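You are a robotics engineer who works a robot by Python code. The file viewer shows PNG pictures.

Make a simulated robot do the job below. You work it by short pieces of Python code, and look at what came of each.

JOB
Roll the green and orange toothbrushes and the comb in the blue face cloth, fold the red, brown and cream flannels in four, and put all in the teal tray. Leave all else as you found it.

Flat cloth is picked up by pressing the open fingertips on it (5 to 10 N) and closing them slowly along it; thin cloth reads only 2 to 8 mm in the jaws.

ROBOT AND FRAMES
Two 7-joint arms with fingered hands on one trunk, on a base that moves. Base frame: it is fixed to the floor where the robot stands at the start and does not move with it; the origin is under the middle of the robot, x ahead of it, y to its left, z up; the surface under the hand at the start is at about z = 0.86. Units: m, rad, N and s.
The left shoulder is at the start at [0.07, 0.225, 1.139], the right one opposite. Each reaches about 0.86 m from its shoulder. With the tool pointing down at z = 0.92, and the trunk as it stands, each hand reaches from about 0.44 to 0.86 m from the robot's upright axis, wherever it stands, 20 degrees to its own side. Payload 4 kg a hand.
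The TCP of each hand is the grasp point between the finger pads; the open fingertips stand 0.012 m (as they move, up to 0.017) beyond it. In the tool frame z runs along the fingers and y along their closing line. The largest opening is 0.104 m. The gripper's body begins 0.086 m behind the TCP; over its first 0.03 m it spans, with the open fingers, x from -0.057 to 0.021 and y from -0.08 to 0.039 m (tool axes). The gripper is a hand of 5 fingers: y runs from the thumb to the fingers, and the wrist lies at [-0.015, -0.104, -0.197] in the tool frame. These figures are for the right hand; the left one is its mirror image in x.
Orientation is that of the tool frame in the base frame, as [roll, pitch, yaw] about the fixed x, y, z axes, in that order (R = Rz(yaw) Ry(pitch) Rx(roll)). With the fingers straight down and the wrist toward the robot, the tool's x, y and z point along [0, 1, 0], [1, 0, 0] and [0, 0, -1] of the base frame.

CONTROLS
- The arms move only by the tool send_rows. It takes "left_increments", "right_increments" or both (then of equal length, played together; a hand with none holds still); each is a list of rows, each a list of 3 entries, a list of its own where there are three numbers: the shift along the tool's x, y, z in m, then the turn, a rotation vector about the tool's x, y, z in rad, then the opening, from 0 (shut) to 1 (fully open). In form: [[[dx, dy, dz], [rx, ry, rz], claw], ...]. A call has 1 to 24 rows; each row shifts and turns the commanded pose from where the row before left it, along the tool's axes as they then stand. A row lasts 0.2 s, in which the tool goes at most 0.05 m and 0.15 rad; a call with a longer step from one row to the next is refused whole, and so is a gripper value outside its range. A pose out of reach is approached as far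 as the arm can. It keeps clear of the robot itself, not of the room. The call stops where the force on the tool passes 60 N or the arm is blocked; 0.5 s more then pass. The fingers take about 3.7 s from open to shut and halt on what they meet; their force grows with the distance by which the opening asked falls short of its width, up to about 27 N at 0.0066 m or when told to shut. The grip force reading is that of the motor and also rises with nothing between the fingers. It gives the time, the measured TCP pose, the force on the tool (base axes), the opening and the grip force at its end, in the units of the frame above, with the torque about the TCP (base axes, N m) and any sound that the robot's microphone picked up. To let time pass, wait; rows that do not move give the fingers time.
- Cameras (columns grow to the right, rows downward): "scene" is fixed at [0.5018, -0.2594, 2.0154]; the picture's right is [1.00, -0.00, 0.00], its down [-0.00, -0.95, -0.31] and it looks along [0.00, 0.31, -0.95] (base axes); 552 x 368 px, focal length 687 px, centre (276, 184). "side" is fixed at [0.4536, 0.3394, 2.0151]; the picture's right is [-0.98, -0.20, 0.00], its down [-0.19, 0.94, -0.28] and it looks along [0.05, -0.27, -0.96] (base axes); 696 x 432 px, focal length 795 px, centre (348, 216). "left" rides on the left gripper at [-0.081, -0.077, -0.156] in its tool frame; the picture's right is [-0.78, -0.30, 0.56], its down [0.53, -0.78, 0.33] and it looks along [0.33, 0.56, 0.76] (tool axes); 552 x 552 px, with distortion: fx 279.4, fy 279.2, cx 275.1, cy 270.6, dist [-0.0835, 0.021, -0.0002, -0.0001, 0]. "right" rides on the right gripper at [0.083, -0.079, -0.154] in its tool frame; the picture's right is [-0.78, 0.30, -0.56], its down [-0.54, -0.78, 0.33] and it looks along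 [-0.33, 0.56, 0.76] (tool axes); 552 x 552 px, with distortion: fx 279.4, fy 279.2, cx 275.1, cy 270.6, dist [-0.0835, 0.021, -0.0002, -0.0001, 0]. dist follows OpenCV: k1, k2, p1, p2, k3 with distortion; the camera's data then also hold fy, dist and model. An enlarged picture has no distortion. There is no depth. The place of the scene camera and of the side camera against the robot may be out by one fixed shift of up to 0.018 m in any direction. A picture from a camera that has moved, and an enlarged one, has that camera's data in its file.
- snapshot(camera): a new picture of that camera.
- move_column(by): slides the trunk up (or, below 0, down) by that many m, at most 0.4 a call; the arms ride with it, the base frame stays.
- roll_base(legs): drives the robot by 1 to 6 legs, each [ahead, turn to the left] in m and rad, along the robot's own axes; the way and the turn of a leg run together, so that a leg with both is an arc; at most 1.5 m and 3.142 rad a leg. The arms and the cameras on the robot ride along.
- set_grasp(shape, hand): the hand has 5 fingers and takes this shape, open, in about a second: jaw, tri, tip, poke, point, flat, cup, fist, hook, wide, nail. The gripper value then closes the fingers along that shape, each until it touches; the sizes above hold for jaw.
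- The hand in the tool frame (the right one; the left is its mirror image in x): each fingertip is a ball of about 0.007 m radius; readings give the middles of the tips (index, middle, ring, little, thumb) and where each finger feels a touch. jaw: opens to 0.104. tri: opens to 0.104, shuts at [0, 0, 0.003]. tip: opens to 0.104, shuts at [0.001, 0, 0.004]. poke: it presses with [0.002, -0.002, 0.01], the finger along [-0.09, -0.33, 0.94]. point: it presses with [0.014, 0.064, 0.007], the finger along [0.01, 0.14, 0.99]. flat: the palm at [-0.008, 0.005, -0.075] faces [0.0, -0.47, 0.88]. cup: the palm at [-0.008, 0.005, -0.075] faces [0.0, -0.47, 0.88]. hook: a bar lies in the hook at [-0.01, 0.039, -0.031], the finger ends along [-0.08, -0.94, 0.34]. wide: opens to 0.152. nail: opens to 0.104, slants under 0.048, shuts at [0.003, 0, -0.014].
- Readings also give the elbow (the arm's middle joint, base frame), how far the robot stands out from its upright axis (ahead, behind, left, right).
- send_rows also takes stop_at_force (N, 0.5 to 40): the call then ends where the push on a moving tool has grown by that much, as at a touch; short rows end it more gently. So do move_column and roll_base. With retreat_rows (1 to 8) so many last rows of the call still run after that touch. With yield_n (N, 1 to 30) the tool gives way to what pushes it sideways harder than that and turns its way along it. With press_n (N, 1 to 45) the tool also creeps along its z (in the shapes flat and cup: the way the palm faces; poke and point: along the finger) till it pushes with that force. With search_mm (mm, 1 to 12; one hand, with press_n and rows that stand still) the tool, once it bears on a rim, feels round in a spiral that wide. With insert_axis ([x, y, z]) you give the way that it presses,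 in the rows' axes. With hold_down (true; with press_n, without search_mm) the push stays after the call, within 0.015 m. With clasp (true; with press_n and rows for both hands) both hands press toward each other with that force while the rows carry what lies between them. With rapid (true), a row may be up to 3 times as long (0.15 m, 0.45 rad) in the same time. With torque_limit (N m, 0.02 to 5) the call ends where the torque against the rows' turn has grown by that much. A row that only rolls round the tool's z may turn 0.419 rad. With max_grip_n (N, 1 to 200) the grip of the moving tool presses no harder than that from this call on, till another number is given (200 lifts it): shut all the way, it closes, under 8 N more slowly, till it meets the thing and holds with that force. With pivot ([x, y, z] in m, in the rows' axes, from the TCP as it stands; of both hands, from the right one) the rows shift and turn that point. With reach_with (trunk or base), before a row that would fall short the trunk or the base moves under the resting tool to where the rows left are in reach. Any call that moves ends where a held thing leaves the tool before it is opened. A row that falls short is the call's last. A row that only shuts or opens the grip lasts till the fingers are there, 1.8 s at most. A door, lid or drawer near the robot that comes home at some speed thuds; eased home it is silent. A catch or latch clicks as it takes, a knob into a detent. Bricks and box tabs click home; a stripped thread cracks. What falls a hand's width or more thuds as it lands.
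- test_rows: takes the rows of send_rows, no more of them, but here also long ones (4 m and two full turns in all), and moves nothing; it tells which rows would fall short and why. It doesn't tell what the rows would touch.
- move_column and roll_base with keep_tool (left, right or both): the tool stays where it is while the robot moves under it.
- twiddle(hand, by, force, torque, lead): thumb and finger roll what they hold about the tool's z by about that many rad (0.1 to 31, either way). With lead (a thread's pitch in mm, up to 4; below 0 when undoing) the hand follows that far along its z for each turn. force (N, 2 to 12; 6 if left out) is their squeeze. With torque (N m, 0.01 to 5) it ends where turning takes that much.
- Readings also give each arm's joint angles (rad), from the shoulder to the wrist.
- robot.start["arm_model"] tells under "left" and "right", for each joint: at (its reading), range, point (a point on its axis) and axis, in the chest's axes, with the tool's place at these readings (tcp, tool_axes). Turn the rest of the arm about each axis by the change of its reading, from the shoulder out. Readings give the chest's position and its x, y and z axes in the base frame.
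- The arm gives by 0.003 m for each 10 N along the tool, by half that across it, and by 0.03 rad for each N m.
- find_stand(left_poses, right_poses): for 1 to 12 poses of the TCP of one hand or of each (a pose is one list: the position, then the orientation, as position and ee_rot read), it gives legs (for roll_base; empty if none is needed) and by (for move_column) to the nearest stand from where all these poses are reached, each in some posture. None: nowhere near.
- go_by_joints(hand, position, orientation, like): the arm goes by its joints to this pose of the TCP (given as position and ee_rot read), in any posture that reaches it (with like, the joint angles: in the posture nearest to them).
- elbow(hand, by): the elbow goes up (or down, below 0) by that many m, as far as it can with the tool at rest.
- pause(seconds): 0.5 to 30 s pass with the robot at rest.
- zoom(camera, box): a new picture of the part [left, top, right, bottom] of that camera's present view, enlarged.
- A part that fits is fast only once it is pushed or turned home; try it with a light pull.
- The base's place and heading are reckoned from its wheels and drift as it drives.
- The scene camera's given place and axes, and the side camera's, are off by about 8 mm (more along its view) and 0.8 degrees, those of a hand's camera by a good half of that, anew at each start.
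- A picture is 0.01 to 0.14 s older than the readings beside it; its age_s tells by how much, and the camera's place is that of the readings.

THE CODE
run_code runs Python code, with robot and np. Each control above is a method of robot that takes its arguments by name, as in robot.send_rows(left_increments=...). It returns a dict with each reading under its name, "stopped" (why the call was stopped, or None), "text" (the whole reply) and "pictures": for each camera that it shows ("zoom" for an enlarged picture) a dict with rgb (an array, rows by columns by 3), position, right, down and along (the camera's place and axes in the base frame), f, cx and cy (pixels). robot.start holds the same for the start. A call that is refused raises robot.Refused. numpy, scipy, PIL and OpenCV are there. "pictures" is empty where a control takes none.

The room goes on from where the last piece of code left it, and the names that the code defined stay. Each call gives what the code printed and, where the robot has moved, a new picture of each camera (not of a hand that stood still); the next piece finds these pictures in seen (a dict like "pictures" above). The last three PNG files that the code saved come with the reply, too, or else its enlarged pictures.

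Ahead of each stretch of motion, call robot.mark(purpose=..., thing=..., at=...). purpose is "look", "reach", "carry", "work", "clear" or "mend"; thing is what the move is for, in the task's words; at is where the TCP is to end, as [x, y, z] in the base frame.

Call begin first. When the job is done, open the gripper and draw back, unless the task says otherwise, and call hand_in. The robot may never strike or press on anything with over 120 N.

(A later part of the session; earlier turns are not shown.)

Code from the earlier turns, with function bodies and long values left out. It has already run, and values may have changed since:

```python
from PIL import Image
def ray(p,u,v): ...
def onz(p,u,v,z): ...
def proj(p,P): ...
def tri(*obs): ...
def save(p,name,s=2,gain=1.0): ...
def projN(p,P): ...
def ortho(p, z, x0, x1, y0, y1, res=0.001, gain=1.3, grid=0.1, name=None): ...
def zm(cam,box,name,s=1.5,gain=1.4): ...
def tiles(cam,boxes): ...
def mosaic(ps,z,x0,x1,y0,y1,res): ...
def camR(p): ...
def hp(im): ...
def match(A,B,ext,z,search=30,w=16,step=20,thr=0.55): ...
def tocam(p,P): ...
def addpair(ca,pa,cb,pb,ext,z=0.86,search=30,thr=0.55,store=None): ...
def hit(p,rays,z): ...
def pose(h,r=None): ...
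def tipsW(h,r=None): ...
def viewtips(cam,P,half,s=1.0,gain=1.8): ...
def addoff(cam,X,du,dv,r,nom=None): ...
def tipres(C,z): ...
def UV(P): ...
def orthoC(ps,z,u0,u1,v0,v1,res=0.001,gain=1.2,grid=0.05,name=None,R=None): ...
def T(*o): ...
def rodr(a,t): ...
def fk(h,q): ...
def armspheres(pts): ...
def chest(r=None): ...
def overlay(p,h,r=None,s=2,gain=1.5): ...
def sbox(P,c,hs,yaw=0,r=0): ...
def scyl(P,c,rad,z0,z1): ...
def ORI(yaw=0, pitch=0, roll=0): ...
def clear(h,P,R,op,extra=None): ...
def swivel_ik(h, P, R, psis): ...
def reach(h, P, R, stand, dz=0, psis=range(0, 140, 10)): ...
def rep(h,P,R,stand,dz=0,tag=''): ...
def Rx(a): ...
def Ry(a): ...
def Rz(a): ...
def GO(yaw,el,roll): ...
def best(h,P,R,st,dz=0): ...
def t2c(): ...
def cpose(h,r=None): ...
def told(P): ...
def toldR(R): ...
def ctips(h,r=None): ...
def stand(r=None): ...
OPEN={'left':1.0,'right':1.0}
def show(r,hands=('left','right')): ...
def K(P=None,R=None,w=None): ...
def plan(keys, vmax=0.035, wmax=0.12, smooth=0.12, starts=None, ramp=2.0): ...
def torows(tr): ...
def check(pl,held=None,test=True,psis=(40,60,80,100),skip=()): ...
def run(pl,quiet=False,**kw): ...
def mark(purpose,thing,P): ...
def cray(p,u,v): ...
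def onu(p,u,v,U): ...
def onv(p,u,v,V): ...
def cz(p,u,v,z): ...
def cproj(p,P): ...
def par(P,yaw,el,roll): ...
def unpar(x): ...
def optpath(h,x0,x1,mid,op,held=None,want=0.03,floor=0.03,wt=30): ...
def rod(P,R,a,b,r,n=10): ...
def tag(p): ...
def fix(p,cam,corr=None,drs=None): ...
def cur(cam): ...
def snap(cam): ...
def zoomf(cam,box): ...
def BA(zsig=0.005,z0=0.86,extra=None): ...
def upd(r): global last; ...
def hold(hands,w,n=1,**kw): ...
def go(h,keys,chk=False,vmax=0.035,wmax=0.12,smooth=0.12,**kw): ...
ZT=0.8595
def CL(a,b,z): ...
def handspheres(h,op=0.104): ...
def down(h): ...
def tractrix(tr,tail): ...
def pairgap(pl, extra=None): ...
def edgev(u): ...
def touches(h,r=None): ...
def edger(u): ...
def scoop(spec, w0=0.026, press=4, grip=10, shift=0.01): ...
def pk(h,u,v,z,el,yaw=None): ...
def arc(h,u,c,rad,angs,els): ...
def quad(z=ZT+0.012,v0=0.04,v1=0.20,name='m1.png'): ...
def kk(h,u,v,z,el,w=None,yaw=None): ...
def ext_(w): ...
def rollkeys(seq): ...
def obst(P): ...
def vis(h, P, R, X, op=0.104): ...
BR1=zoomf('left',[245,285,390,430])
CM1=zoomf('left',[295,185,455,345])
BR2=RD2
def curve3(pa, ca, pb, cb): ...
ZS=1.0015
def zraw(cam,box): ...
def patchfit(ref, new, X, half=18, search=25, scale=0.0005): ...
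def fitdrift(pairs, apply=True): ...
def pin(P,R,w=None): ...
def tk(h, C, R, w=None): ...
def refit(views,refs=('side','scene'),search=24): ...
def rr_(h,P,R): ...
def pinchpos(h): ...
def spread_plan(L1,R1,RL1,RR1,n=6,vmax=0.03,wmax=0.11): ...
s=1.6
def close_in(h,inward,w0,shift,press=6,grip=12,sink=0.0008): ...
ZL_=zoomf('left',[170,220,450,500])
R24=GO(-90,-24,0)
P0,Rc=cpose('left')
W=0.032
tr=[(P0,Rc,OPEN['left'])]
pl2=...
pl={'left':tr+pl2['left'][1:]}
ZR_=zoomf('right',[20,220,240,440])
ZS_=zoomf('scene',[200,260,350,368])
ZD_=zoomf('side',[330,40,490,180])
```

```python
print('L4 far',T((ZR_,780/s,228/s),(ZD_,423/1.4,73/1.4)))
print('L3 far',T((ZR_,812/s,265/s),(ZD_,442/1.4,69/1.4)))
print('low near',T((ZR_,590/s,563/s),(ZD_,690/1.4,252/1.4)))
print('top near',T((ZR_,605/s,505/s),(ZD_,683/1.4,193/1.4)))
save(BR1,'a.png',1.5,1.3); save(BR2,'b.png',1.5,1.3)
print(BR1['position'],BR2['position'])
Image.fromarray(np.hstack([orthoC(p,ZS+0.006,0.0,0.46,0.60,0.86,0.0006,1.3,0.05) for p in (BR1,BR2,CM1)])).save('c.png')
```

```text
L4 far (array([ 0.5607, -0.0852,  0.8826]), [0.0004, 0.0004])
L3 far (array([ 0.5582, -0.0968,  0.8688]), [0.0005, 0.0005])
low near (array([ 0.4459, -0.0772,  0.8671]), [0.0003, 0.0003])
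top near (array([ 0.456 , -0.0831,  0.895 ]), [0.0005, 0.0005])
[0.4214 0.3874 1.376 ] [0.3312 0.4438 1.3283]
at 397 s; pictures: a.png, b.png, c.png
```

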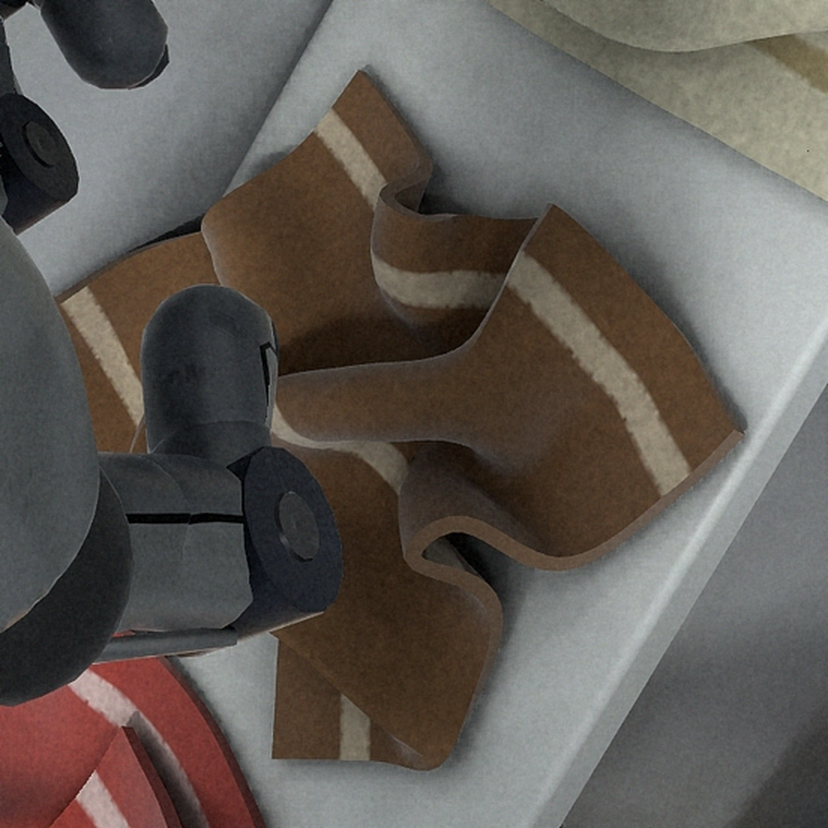

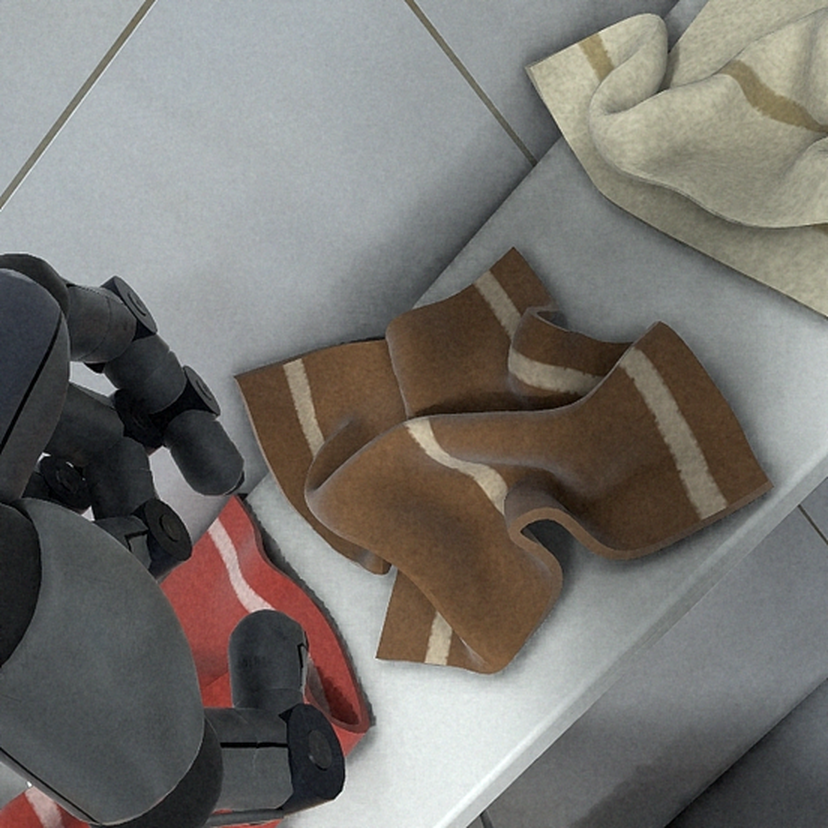

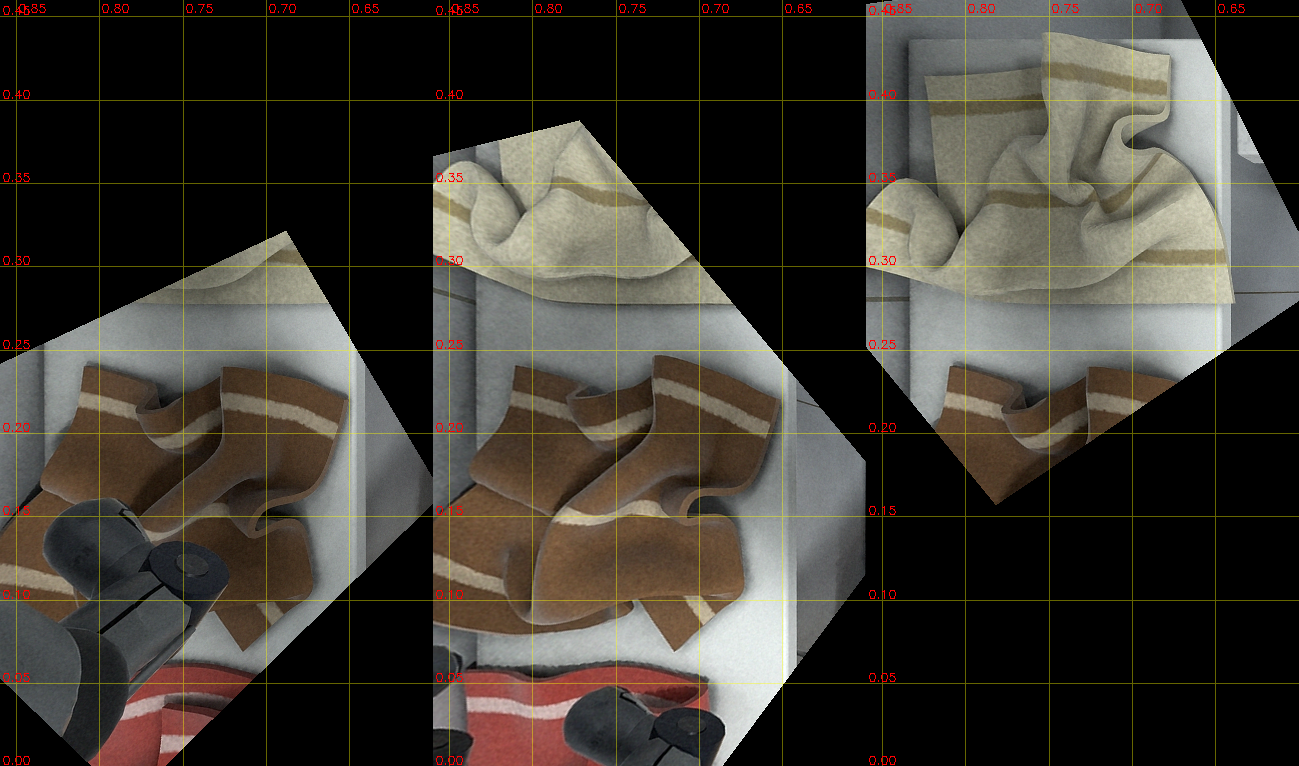

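```python
st,dz=stand(); print(st,dz)
def bestm(h,P,R,dzv):
    sol,d=reach(h,np.array(P,float),R,st,dzv,(20,40,60,80,100,120)); return round(max([x[2] for x in sol]),2) if sol else -9
print('pick')
for yaw in (100,116,130,140,150,164):
    R=GO(yaw,6,0); P=np.array([0.213,0.662,0.998]); d,lo=clear('left',P,R,0.03,None)
    print(yaw,[bestm('left',P,R,z) for z in (0.2,0.26,0.3)],[bestm('left',P+[0.05,-0.03,0.2],R,z) for z in (0.2,0.26,0.3)],{k:round(v,3) for k,v in d.items() if v<0.05})
print('far row')
for nm,h,P,R in [('L hang','left',(0.60,0.20,1.09),GO(0,0,-25)),('L out','left',(0.745,0.20,0.97),GO(0,0,-25)),('L end','left',(0.635,0.20,0.88),GO(0,10,-25)),
                 ('R hang','right',(0.60,0.0,1.09),GO(0,0,0)),('R out','right',(0.745,0.0,0.96),GO(0,0,0)),('R end','right',(0.64,0.0,0.885),GO(0,8,0)),
                 ('L scoop','left',(0.68,0.20,0.856),GO(-90,6,0)),('L mid','left',(0.68,0.10,0.925),GO(-90,-5,0)),('L fin','left',(0.68,0.0,0.885),GO(-90,-24,0)),
                 ('R scoop','right',(0.68,0.02,0.856),GO(90,6,0)),('R fin','right',(0.68,0.19,0.885),GO(90,-24,0))]:
    P=np.array(P); d,lo=clear(h,P,R,0.02,None)
    print(nm,[bestm(h,P,R,z) for z in (0.05,0.1,0.15,0.2,0.26)],{k:round(v,3) for k,v in d.items() if v<0.04})
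```

```text
(np.float64(0.09193004540680369), np.float64(0.019531093154935727), np.float64(4.9149798812572865)) 0.26070000000000015
pick
100 [np.float64(0.35), np.float64(0.46), np.float64(0.56)] [np.float64(0.19), np.float64(0.17), np.float64(0.19)] {'lshelf': 0.002}
116 [np.float64(0.4), np.float64(0.42), np.float64(0.53)] [np.float64(0.26), np.float64(0.25), np.float64(0.27)] {'lshelf': 0.002}
130 [np.float64(0.46), np.float64(0.28), np.float64(0.35)] [np.float64(0.3), np.float64(0.34), np.float64(0.36)] {'lshelf': 0.002}
140 [np.float64(0.36), np.float64(0.29), np.float64(0.31)] [np.float64(0.22), np.float64(0.28), np.float64(0.31)] {'lshelf': 0.002}
150 [np.float64(0.27), np.float64(0.23), np.float64(0.28)] [np.float64(0.16), np.float64(0.22), np.float64(0.24)] {'lshelf': 0.002}
164 [np.float64(0.15), np.float64(0.17), np.float64(0.23)] [np.float64(0.09), np.float64(0.15), np.float64(0.11)] {'lshelf': 0.002}
far row
L hang [np.float64(0.45), np.float64(0.43), np.float64(0.43), np.float64(0.45), np.float64(0.52)] {}
L out [np.float64(1.05), np.float64(1.08), np.float64(1.06), np.float64(1.02), np.float64(0.94)] {'spray': 0.038}
L end [np.float64(0.57), np.float64(0.67), np.float64(0.78), np.float64(0.92), np.float64(1.09)] {'sponge': 0.019}
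R hang [np.float64(0.5), np.float64(0.47), np.float64(0.45), np.float64(0.47), np.float64(0.52)] {}
R out [np.float64(0.79), np.float64(0.76), np.float64(0.78), np.float64(0.77), np.float64(0.72)] {'bcup': 0.016}
R end [np.float64(0.58), np.float64(0.62), np.float64(0.67), np.float64(0.76), np.float64(0.79)] {}
L scoop [np.float64(0.8), np.float64(0.83), np.float64(0.72), np.float64(0.43), -9] {'spray': 0.03}
L mid [np.float64(0.75), np.float64(0.73), np.float64(0.7), np.float64(0.65), np.float64(0.55)] {}
L fin [np.float64(0.3), np.float64(0.27), np.float64(0.2), -9, -9] {'bcup': 0.028}
R scoop [np.float64(0.9), np.float64(0.86), np.float64(0.8), np.float64(0.72), np.float64(0.4)] {'bcup': 0.031, 'shelf': 0.036, 'tray': 0.003}
R fin [-9, -9, -9, -9, -9] {}
at 397 s; pictures: none, as the robot has not moved
```

```python
Rb=GO(150,6,0)
keys=[K((0.45,0.30,1.10),GO(0,0,0),0.03),K((0.37,0.48,1.13),GO(65,0,0),0.03),K((0.27,0.62,1.11),GO(125,3,0),0.03),K((0.228,0.660,1.06),Rb,0.03)]
pl=plan({'left':keys},vmax=0.04,wmax=0.14,smooth=0.15)
check(pl)
print(vis('left',np.array([0.228,0.660,1.06]),Rb,np.array([[0.2205,0.6526,1.007],[0.228,0.68,1.007],[0.195,0.663,1.007]]),0.03))
```

```text
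left 28 rows; hand {} low 0.1978 arm {} joint margin -0.07
  test: left hand would fall short: row 8, 9, 10, 11, 12, 13, 14, 15, 16, 17, 18, 19, 20, 21, 22, 23 (row 8: joint 4 at its end (1 is at the shoulder); short by 0.025 m and 0.14 rad; another posture of the arm reaches the last pose; with reach_with the robot looks for a place from which the rows are in reach)
left fingertips at the last pose, as now bent (base frame): [[0.406, 0.577, 1.077], [0.419, 0.547, 1.108], [0.409, 0.533, 1.115], [0.402, 0.524, 1.122], [0.438, 0.542, 1.073]]
[(303, 346, 0.009), (328, 323, 0.028), (290, 321, 0.013)]
at 397 s; pictures: scene, side
```

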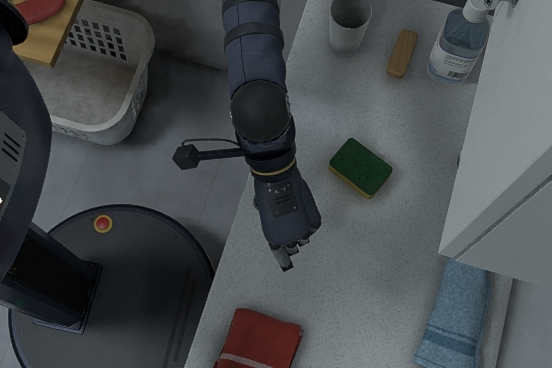

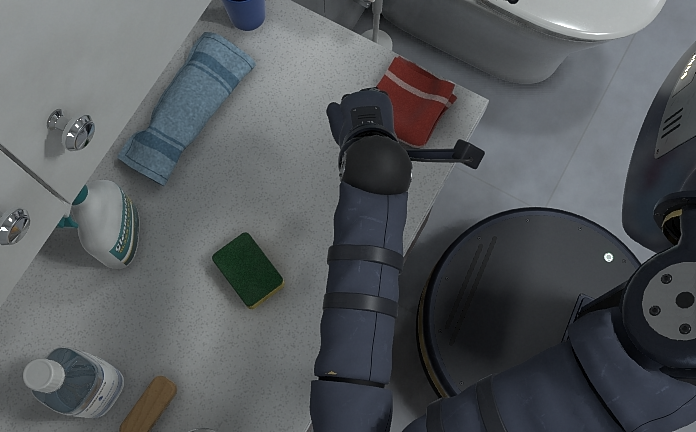

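```python
keys=[K((0.53,0.30,1.06),GO(-8,0,0),0.03),K((0.47,0.52,1.09),GO(50,0,0),0.03),K((0.33,0.645,1.115),GO(108,2,0),0.03),K((0.228,0.660,1.06),Rb,0.03)]
pl=plan({'left':keys},vmax=0.04,wmax=0.14,smooth=0.15)
check(pl)
```

```text
left 28 rows; hand {} low 0.1978 arm {} joint margin 0.13
  test: every row is in reach
left fingertips at the last pose, as now bent (base frame): [[0.405, 0.577, 1.077], [0.419, 0.547, 1.108], [0.409, 0.533, 1.115], [0.402, 0.524, 1.122], [0.438, 0.542, 1.073]]
at 397 s; pictures: scene, side
```

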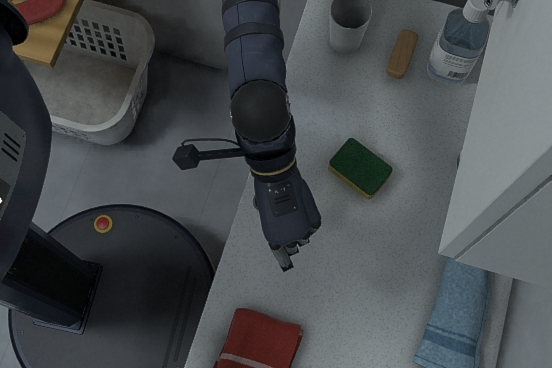

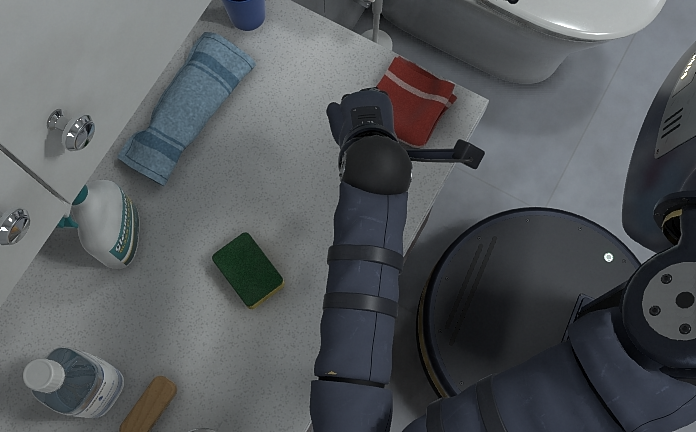

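```python
mark('reach','brown flannel',(0.215,0.668,0.998))
pl=plan({'left':keys[:3]},vmax=0.04,wmax=0.14,smooth=0.15); check(pl,test=False)
r=run(pl)
full=zoomf('left',[0,0,552,552]); c=cproj(full,(0.2,0.70,1.005)); print(c)
BA=zoomf('left',[c[0]-90,c[1]-90,c[0]+90,c[1]+90]); CA=full
if not r['stopped']:
    r=go('left',keys[3:],vmax=0.03,wmax=0.13)
full=zoomf('left',[0,0,552,552]); c=cproj(full,(0.21,0.675,1.005)); print(c)
BB=zoomf('left',[c[0]-70,c[1]-70,c[0]+70,c[1]+70])
save(BA,'a.png',1.6,1.4); save(BB,'b.png',1.6,1.4)
```

```text
left 23 rows; hand {} low 0.1978 arm {} joint margin 0.28
t 401.6 stopped: None
 left: P [0.3305 0.6452 1.1157] yaw/el/roll 107.9 2.0 0.0 F [0.5, -1.1, 1.2] w 0.0308 g 0.1 elbow [0.08 0.57 1.46]
[246.2659 314.7092]
t 403.6 stopped: None
 left: P [0.2277 0.6604 1.0593] yaw/el/roll 150.1 6.1 -0.0 F [0.0, 0.7, 0.6] w 0.0308 g 0.0 elbow [0.09 0.57 1.45]
[310.2145 312.6699]
at 404 s; pictures: scene, left, side, a.png, b.png
```

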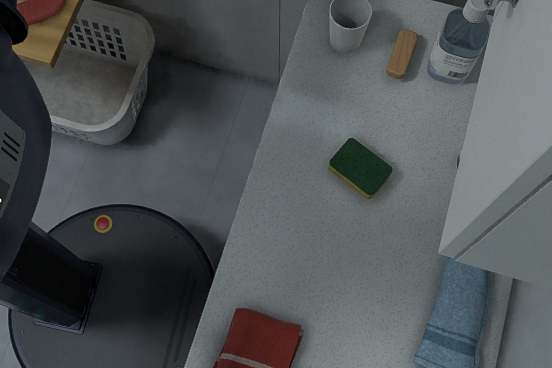

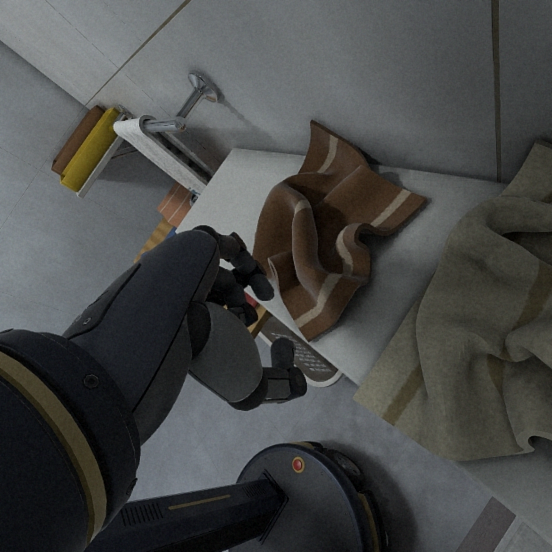

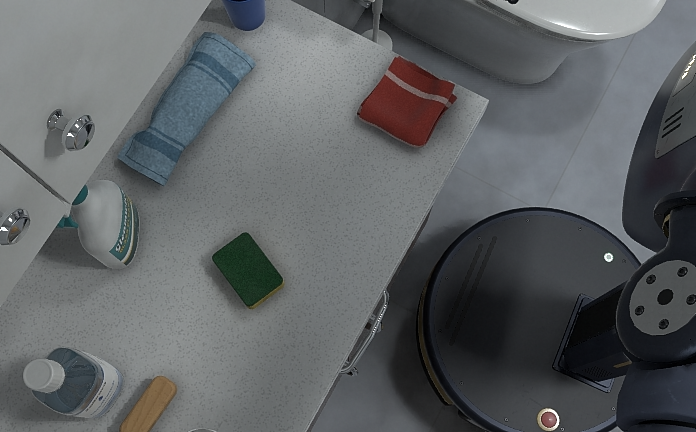

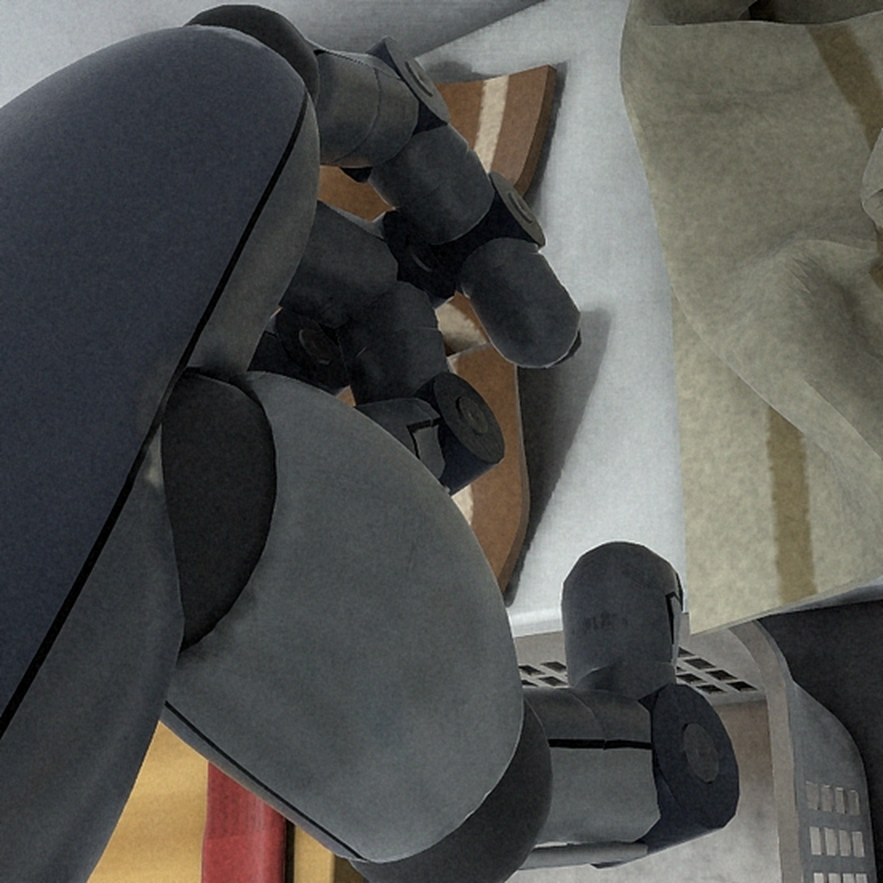

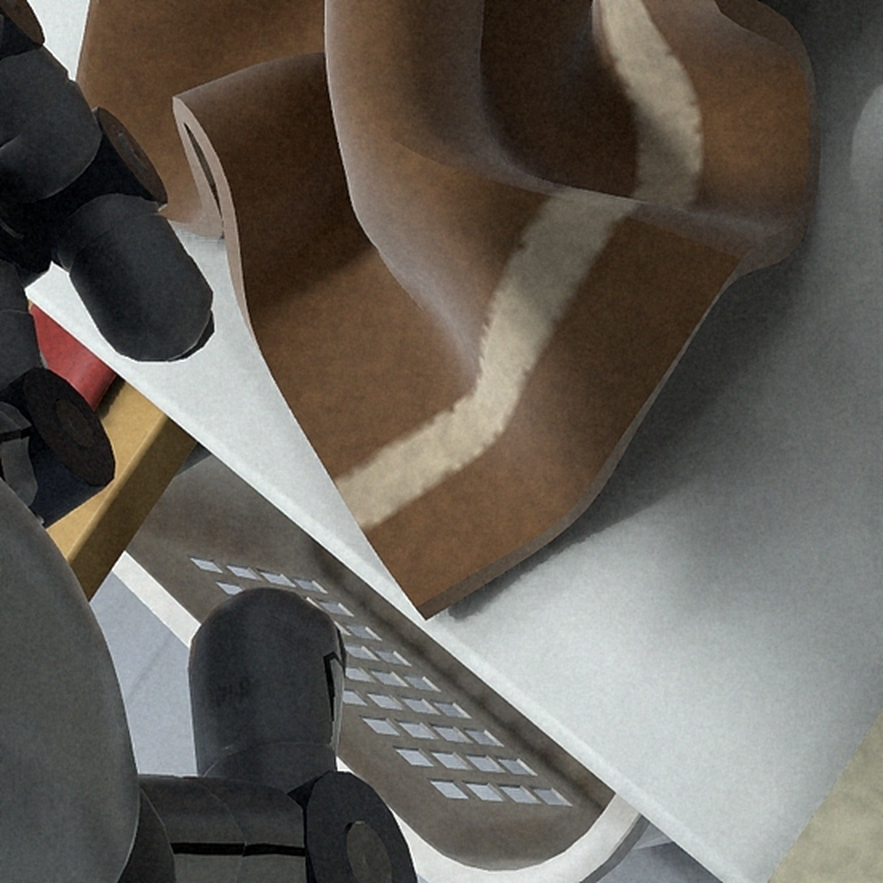

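```python
print('F',cz(BB,420/s,608/s,ZS+0.005),cz(BB,427/s,619/s,ZS+0.001))
print('Ea',cz(BB,500/s,565/s,ZS+0.005),cz(BB,575/s,512/s,ZS+0.005),T((BB,590/s,495/s),(BA,525/s,520/s)))
print('Eb',cz(BB,350/s,505/s,ZS+0.005),cz(BB,262/s,350/s,ZS+0.005))
print('stripe kink',cz(BB,492/s,410/s,ZS+0.005))
print('cream corner',cz(BA,690/s,635/s,ZS+0.004),'back corner',cz(BA,550/s,66/s,ZS+0.006))
print('shelf edge',cz(BB,450/s,650/s,ZS),cz(BB,700/s,845/s,ZS))
Image.fromarray(np.hstack([orthoC(p,ZS+0.005,0.15,0.30,0.62,0.75,0.0003,1.4,0.01) for p in (BB,BR1,BR2)])).save('a.png')
CB=zoomf('left',[330,130,552,480]); save(CB,'b.png',1.6,1.6)
```

```text
F [0.22   0.6551 1.0065] [0.2194 0.654  1.0025]
Ea [0.2268 0.6667 1.0065] [0.2318 0.6786 1.0065] (array([0.2217, 0.6809, 0.9906]), [0.0013, 0.0013])
Eb [0.2003 0.6602 1.0065] [0.1689 0.6709 1.0065]
stripe kink [0.2117 0.6837 1.0065]
cream corner [0.2785 0.6418 1.0055] back corner [0.2416 0.8107 1.0075]
shelf edge [0.2247 0.6526 1.0015] [0.2681 0.654  1.0015]
at 404 s; pictures: a.png, b.png
```

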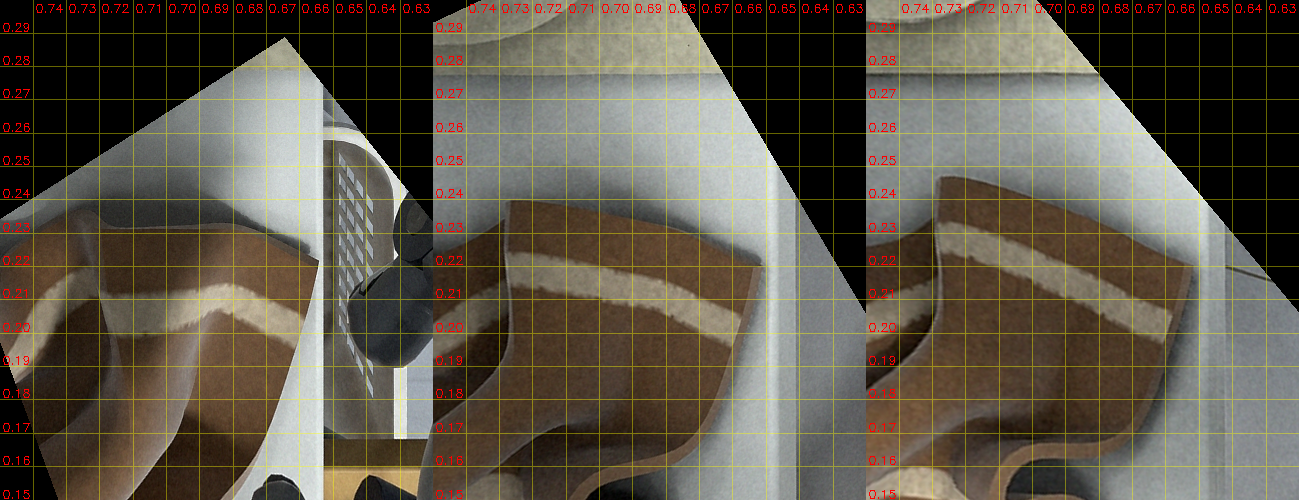

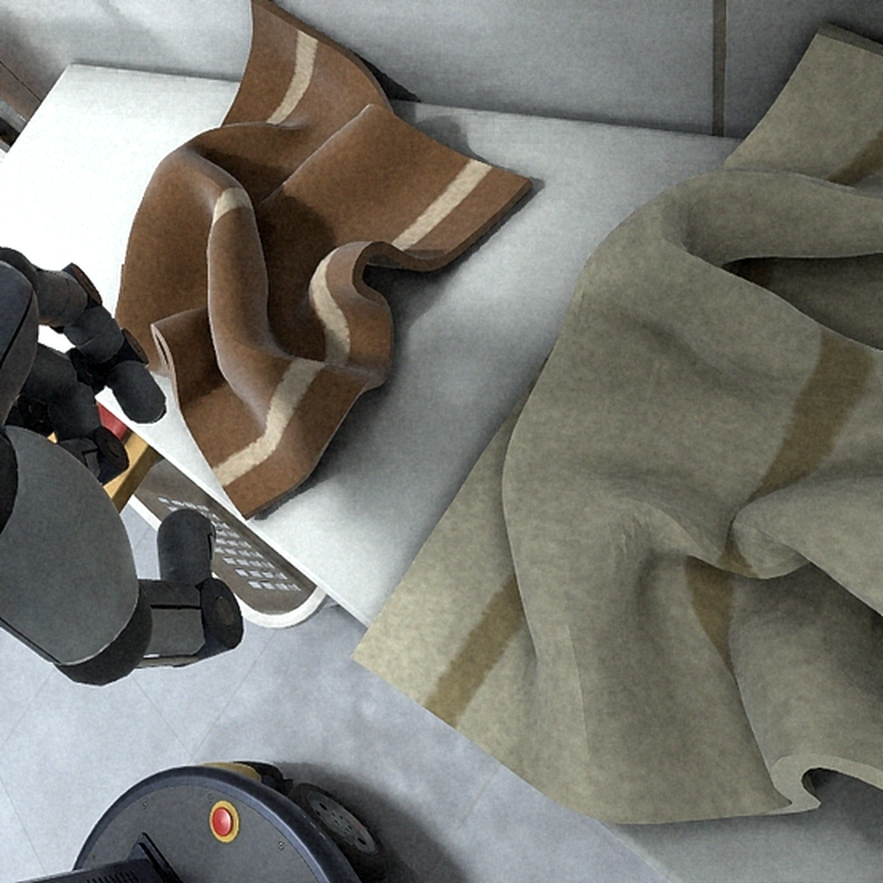

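```python
Rb=GO(154,6,0); Ps=np.array([0.2217,0.6668,0.9978]); inw=np.array([np.cos(np.radians(154)),np.sin(np.radians(154)),0])
pl=plan({'left':[K(Ps+[0,0,0.03],Rb,0.026),K(Ps+[0,0,0.008],Rb,0.026)]},vmax=0.02,smooth=0.05); check(pl)
r=run(pl,quiet=True)
r=scoop({'left':(Ps,Rb,inw)},w0=0.026,press=5,grip=12,shift=0.010)
ZL_=zoomf('left',[220,240,400,420]); save(ZL_,'a.png',1.6,1.6)
```

```text
left 5 rows; hand {'lshelf': (0.01, 5)} low 0.1506 arm {} joint margin 0.11
  test: every row is in reach
left fingertips at the last pose, as now bent (base frame): [[0.401, 0.583, 1.023], [0.415, 0.554, 1.053], [0.407, 0.54, 1.06], [0.399, 0.53, 1.067], [0.434, 0.552, 1.019]]
t 408.7 stopped: None
 left: P [0.2121 0.6712 0.9939] yaw/el/roll 153.9 6.2 -0.1 F [-0.4, 0.5, 5.3] w 0.0027 g 11.7 elbow [0.11 0.58 1.41]
at 409 s; pictures: scene, left, side, a.png
```

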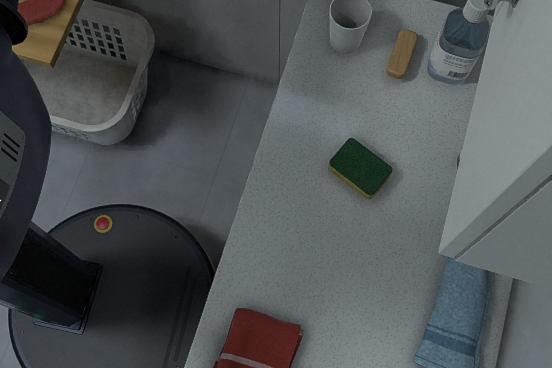

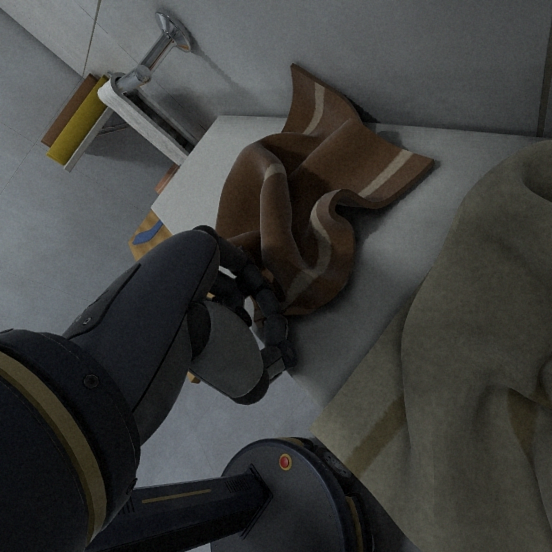

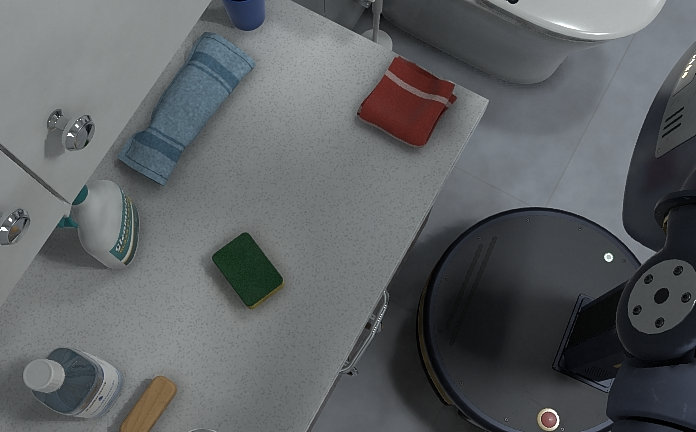

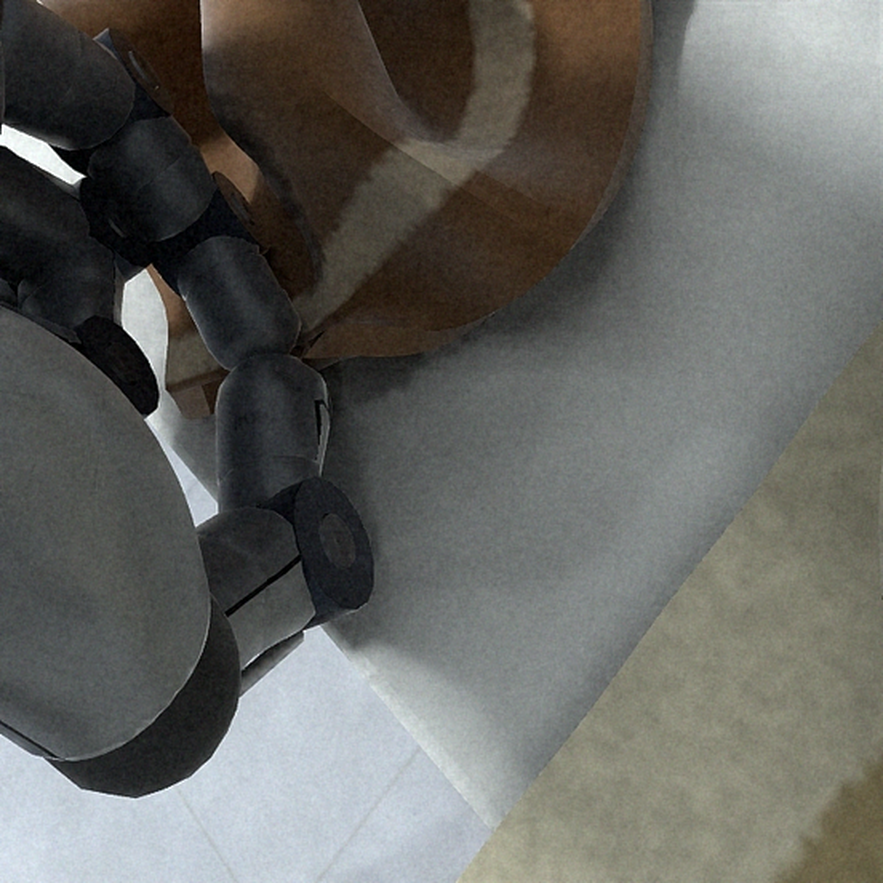

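```python
st,dz=stand()
print('left hang')
for P in [(0.43,0.27,1.09),(0.47,0.27,1.05),(0.545,0.27,0.97),(0.44,0.27,0.88)]:
    print(P,{(y,e,r_):float(bestm('left',np.array(P),GO(y,e,r_),dz)) for y,e,r_ in [(0,0,-25),(-30,0,-25),(-45,0,-25),(-45,0,0),(-60,0,0),(-60,0,-20),(-45,-15,-25)]})
print('right hang')
for P in [(0.43,0.07,1.08),(0.47,0.07,1.04),(0.545,0.07,0.96),(0.44,0.07,0.88)]:
    print(P,{(y,e,r_):float(bestm('right',np.array(P),GO(y,e,r_),dz)) for y,e,r_ in [(0,0,0),(20,0,0),(30,0,10),(45,0,10),(0,-15,0)]})
print('carry')
for P in [(0.215,0.68,1.08),(0.23,0.67,1.17),(0.28,0.62,1.22),(0.33,0.55,1.22),(0.39,0.47,1.22),(0.46,0.38,1.22),(0.52,0.29,1.22),(0.555,0.19,1.21)]:
    print(P,{(y):float(bestm('left',np.array(P),GO(y,0,0),dz)) for y in (154,130,110,90,70,45,20,0,-30)})
```

```text
left hang
(0.43, 0.27, 1.09) {(0, 0, -25): 0.07, (-30, 0, -25): 0.3, (-45, 0, -25): 0.42, (-45, 0, 0): 0.12, (-60, 0, 0): 0.21, (-60, 0, -20): 0.46, (-45, -15, -25): 0.44}
(0.47, 0.27, 1.05) {(0, 0, -25): 0.25, (-30, 0, -25): 0.48, (-45, 0, -25): 0.6, (-45, 0, 0): 0.3, (-60, 0, 0): 0.39, (-60, 0, -20): 0.65, (-45, -15, -25): 0.64}
(0.545, 0.27, 0.97) {(0, 0, -25): 0.64, (-30, 0, -25): 0.89, (-45, 0, -25): 1.04, (-45, 0, 0): 0.7, (-60, 0, 0): 0.79, (-60, 0, -20): 0.96, (-45, -15, -25): 0.92}
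(0.44, 0.27, 0.88) {(0, 0, -25): 0.65, (-30, 0, -25): 0.84, (-45, 0, -25): 0.95, (-45, 0, 0): 0.65, (-60, 0, 0): 0.72, (-60, 0, -20): 0.98, (-45, -15, -25): 0.94}
right hang
(0.43, 0.07, 1.08) {(0, 0, 0): 0.28, (20, 0, 0): 0.21, (30, 0, 10): 0.16, (45, 0, 10): 0.2, (0, -15, 0): 0.36}
(0.47, 0.07, 1.04) {(0, 0, 0): 0.4, (20, 0, 0): 0.35, (30, 0, 10): 0.33, (45, 0, 10): 0.37, (0, -15, 0): 0.5}
(0.545, 0.07, 0.96) {(0, 0, 0): 0.54, (20, 0, 0): 0.7, (30, 0, 10): 0.7, (45, 0, 10): 0.76, (0, -15, 0): 0.63}
(0.44, 0.07, 0.88) {(0, 0, 0): 0.55, (20, 0, 0): 0.69, (30, 0, 10): 0.67, (45, 0, 10): 0.7, (0, -15, 0): 0.62}
carry
(0.215, 0.68, 1.08) {154: 0.35, 130: 0.53, 110: 0.45, 90: 0.39, 70: 0.44, 45: 0.54, 20: 0.52, 0: 0.39, -30: 0.38}
(0.23, 0.67, 1.17) {154: 0.37, 130: 0.45, 110: 0.35, 90: 0.27, 70: 0.28, 45: 0.4, 20: 0.38, 0: 0.28, -30: 0.36}
(0.28, 0.62, 1.22) {154: 0.26, 130: 0.37, 110: 0.26, 90: 0.2, 70: 0.19, 45: 0.23, 20: 0.29, 0: 0.25, -30: 0.37}
(0.33, 0.55, 1.22) {154: 0.03, 130: 0.3, 110: 0.18, 90: 0.09, 70: 0.05, 45: 0.08, 20: 0.19, 0: 0.3, -30: 0.41}
(0.39, 0.47, 1.22) {154: -0.07, 130: 0.06, 110: 0.2, 90: 0.08, 70: -0.0, 45: -0.03, 20: 0.03, 0: 0.14, -30: 0.33}
(0.46, 0.38, 1.22) {154: 0.11, 130: -0.08, 110: 0.1, 90: 0.24, 70: 0.12, 45: 0.02, 20: 0.02, 0: 0.08, -30: 0.24}
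(0.52, 0.29, 1.22) {154: 0.19, 130: -0.07, 110: 0.01, 90: 0.24, 70: 0.34, 45: 0.2, 20: 0.13, 0: 0.15, -30: 0.27}
(0.555, 0.19, 1.21) {154: 0.17, 130: 0.0, 110: -0.06, 90: 0.16, 70: 0.31, 45: 0.4, 20: 0.29, 0: 0.26, -30: 0.33}
at 409 s; pictures: none, as the robot has not moved
```

```python
pathA=[(0.21,0.68,1.05),(0.20,0.69,1.15),(0.20,0.67,1.23),(0.23,0.61,1.26),(0.32,0.53,1.25),(0.43,0.41,1.24),(0.52,0.29,1.22),(0.555,0.19,1.21)]
for P in pathA:
    print(P)
    for e,r_ in [(0,0),(0,-25),(-20,0),(-20,-25)]:
        print('   ',(e,r_),{(y):float(bestm('left',np.array(P),GO(y,e,r_),dz)) for y in (150,125,100,75,50,25,0,-25)})
```

```text
(0.21, 0.68, 1.05)
    (0, 0) {150: 0.37, 125: 0.54, 100: 0.46, 75: 0.47, 50: 0.56, 25: 0.59, 0: 0.43, -25: 0.38}
    (0, -25) {150: 0.27, 125: 0.38, 100: 0.43, 75: 0.6, 50: 0.58, 25: 0.44, 0: 0.39, -25: 0.28}
    (-20, 0) {150: 0.54, 125: 0.5, 100: 0.46, 75: 0.44, 50: 0.43, 25: 0.44, 0: 0.47, -25: 0.51}
    (-20, -25) {150: 0.36, 125: 0.45, 100: 0.52, 75: 0.49, 50: 0.38, 25: 0.5, 0: 0.49, -25: 0.48}
(0.2, 0.69, 1.15)
    (0, 0) {150: 0.44, 125: 0.41, 100: 0.29, 75: 0.34, 50: 0.45, 25: 0.42, 0: 0.28, -25: 0.32}
    (0, -25) {150: 0.26, 125: 0.26, 100: 0.33, 75: 0.5, 50: 0.48, 25: 0.31, 0: 0.41, -25: 0.31}
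    (-20, 0) {150: 0.39, 125: 0.35, 100: 0.31, 75: 0.29, 50: 0.29, 25: 0.31, 0: 0.35, -25: 0.39}
    (-20, -25) {150: 0.21, 125: 0.21, 100: 0.3, 75: 0.3, 50: 0.28, 25: 0.41, 0: 0.52, -25: 0.5}
(0.2, 0.67, 1.23)
    (0, 0) {150: 0.35, 125: 0.27, 100: 0.23, 75: 0.12, 50: 0.28, 25: 0.29, 0: 0.19, -25: 0.27}
    (0, -25) {150: 0.22, 125: 0.16, 100: 0.22, 75: 0.4, 50: 0.39, 25: 0.23, 0: 0.33, -25: 0.28}
    (-20, 0) {150: 0.32, 125: 0.28, 100: 0.29, 75: 0.27, 50: 0.26, 25: 0.28, 0: 0.31, -25: 0.36}
    (-20, -25) {150: 0.17, 125: 0.09, 100: 0.13, 75: 0.16, 50: 0.21, 25: 0.32, 0: 0.44, -25: 0.43}
(0.23, 0.61, 1.26)
    (0, 0) {150: 0.26, 125: 0.23, 100: 0.14, 75: 0.13, 50: 0.14, 25: 0.22, 0: 0.17, -25: 0.26}
    (0, -25) {150: 0.05, 125: -0.01, 100: 0.02, 75: 0.18, 50: 0.36, 25: 0.24, 0: 0.27, -25: 0.37}
    (-20, 0) {150: 0.26, 125: 0.27, 100: 0.23, 75: 0.29, 50: 0.28, 25: 0.28, 0: 0.31, -25: 0.35}
    (-20, -25) {150: 0.13, 125: 0.1, 100: 0.09, 75: 0.1, 50: 0.19, 25: 0.27, 0: 0.36, -25: 0.38}
(0.32, 0.53, 1.25)
    (0, 0) {150: 0.05, 125: 0.21, 100: 0.07, 75: -0.01, 50: 0.0, 25: 0.1, 0: 0.25, -25: 0.35}
    (0, -25) {150: 0.09, 125: -0.08, 100: -9.0, 75: -0.08, 50: 0.1, 25: 0.32, 0: 0.33, -25: 0.5}
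    (-20, 0) {150: 0.25, 125: 0.27, 100: 0.25, 75: 0.24, 50: 0.26, 25: 0.3, 0: 0.36, -25: 0.41}
    (-20, -25) {150: 0.03, 125: -0.01, 100: 0.04, 75: 0.16, 50: 0.31, 25: 0.4, 0: 0.48, -25: 0.55}
(0.43, 0.41, 1.24)
    (0, 0) {150: 0.01, 125: -0.01, 100: 0.21, 75: 0.07, 50: -0.02, 25: -0.02, 0: 0.07, -25: 0.21}
    (0, -25) {150: 0.13, 125: 0.11, 100: -0.07, 75: -9.0, 50: -0.1, 25: 0.06, 0: 0.28, -25: 0.5}
    (-20, 0) {150: 0.04, 125: 0.18, 100: 0.26, 75: 0.23, 50: 0.23, 25: 0.24, 0: 0.28, -25: 0.33}
    (-20, -25) {150: 0.15, 125: 0.03, 100: -0.03, 75: 0.01, 50: 0.12, 25: 0.28, 0: 0.44, -25: 0.58}
(0.52, 0.29, 1.22)
    (0, 0) {150: 0.16, 125: -0.09, 100: 0.12, 75: 0.34, 50: 0.22, 25: 0.14, 0: 0.15, -25: 0.24}
    (0, -25) {150: 0.1, 125: 0.15, 100: 0.07, 75: 0.08, 50: 0.0, 25: 0.07, 0: 0.24, -25: 0.47}
    (-20, 0) {150: 0.26, 125: -0.07, 100: 0.26, 75: 0.33, 50: 0.4, 25: 0.4, 0: 0.42, -25: 0.46}
    (-20, -25) {150: 0.39, 125: 0.31, 100: 0.01, 75: 0.14, 50: 0.18, 25: 0.3, 0: 0.46, -25: 0.63}
(0.555, 0.19, 1.21)
    (0, 0) {150: 0.17, 125: -0.05, 100: 0.05, 75: 0.29, 50: 0.43, 25: 0.31, 0: 0.26, -25: 0.31}
    (0, -25) {150: 0.06, 125: 0.11, 100: 0.14, 75: 0.0, 50: 0.16, 25: 0.14, 0: 0.26, -25: 0.46}
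    (-20, 0) {150: 0.32, 125: 0.04, 100: 0.14, 75: 0.44, 50: 0.42, 25: 0.53, 0: 0.54, -25: 0.57}
    (-20, -25) {150: 0.36, 125: 0.42, 100: 0.17, 75: 0.14, 50: 0.27, 25: 0.35, 0: 0.5, -25: 0.68}
at 409 s; pictures: none, as the robot has not moved
```

```python
k1=[K((0.211,0.675,1.03),GO(152,4,0)),K((0.205,0.685,1.10),GO(135,-8,0)),K((0.20,0.69,1.16),GO(115,-18,0))]
k2=[K((0.20,0.67,1.23),GO(90,-20,0)),K((0.23,0.61,1.26),GO(65,-20,0)),K((0.32,0.53,1.25),GO(35,-20,-5)),K((0.43,0.41,1.24),GO(10,-20,-10)),K((0.52,0.29,1.22),GO(0,-15,-10)),K((0.552,0.20,1.205),GO(0,-10,-10))]
pl=plan({'left':k1},vmax=0.025,wmax=0.1); check(pl)
pl2=plan({'left':k2},vmax=0.035,wmax=0.12,starts={'left':pl['left'][-1]},ramp=3); check(pl2,test=False)
check({'left':pl['left']+pl2['left'][1:]})
```

```text
left 11 rows; hand {'lshelf': (-0.001, 0)} low 0.1400 arm {} joint margin 0.10
  test: every row is in reach
left fingertips at the last pose, as now bent (base frame): [[0.404, 0.608, 1.172], [0.391, 0.611, 1.215], [0.374, 0.609, 1.222], [0.362, 0.609, 1.226], [0.405, 0.596, 1.176]]
left 27 rows; hand {} low 0.3036 arm {} joint margin 0.27
left 38 rows; hand {'lshelf': (-0.001, 0)} low 0.1400 arm {} joint margin 0.10
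  test: every row is in reach
left fingertips at the last pose, as now bent (base frame): [[0.597, 0.02, 1.221], [0.601, 0.039, 1.262], [0.605, 0.056, 1.266], [0.609, 0.068, 1.268], [0.585, 0.024, 1.223]]
at 409 s; pictures: scene, side
```

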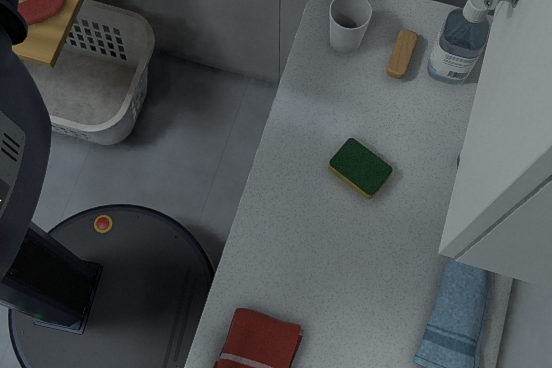

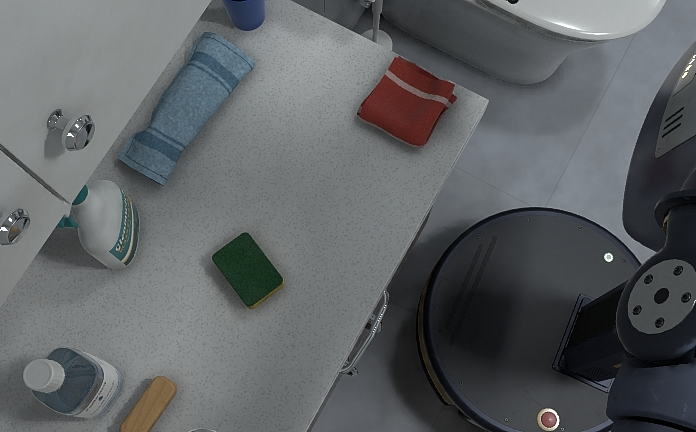

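```python
mark('carry','brown flannel',(0.552,0.20,1.205))
pl=plan({'left':k1+k2[:1]},vmax=0.025,wmax=0.11); check(pl,test=False)
r=run(pl)
ZL_=zoomf('left',[200,220,420,440]); save(ZL_,'a.png',1.6,1.6)
```

```text
left 15 rows; hand {'lshelf': (-0.001, 0)} low 0.1400 arm {} joint margin 0.11
t 412.2 stopped: None
 left: P [0.2001 0.6708 1.2286] yaw/el/roll 89.9 -20.0 -0.3 F [-0.2, -0.1, 0.8] w 0.0 g 12.4 elbow [-0.05  0.47  1.57]
at 413 s; pictures: scene, left, side, a.png
```

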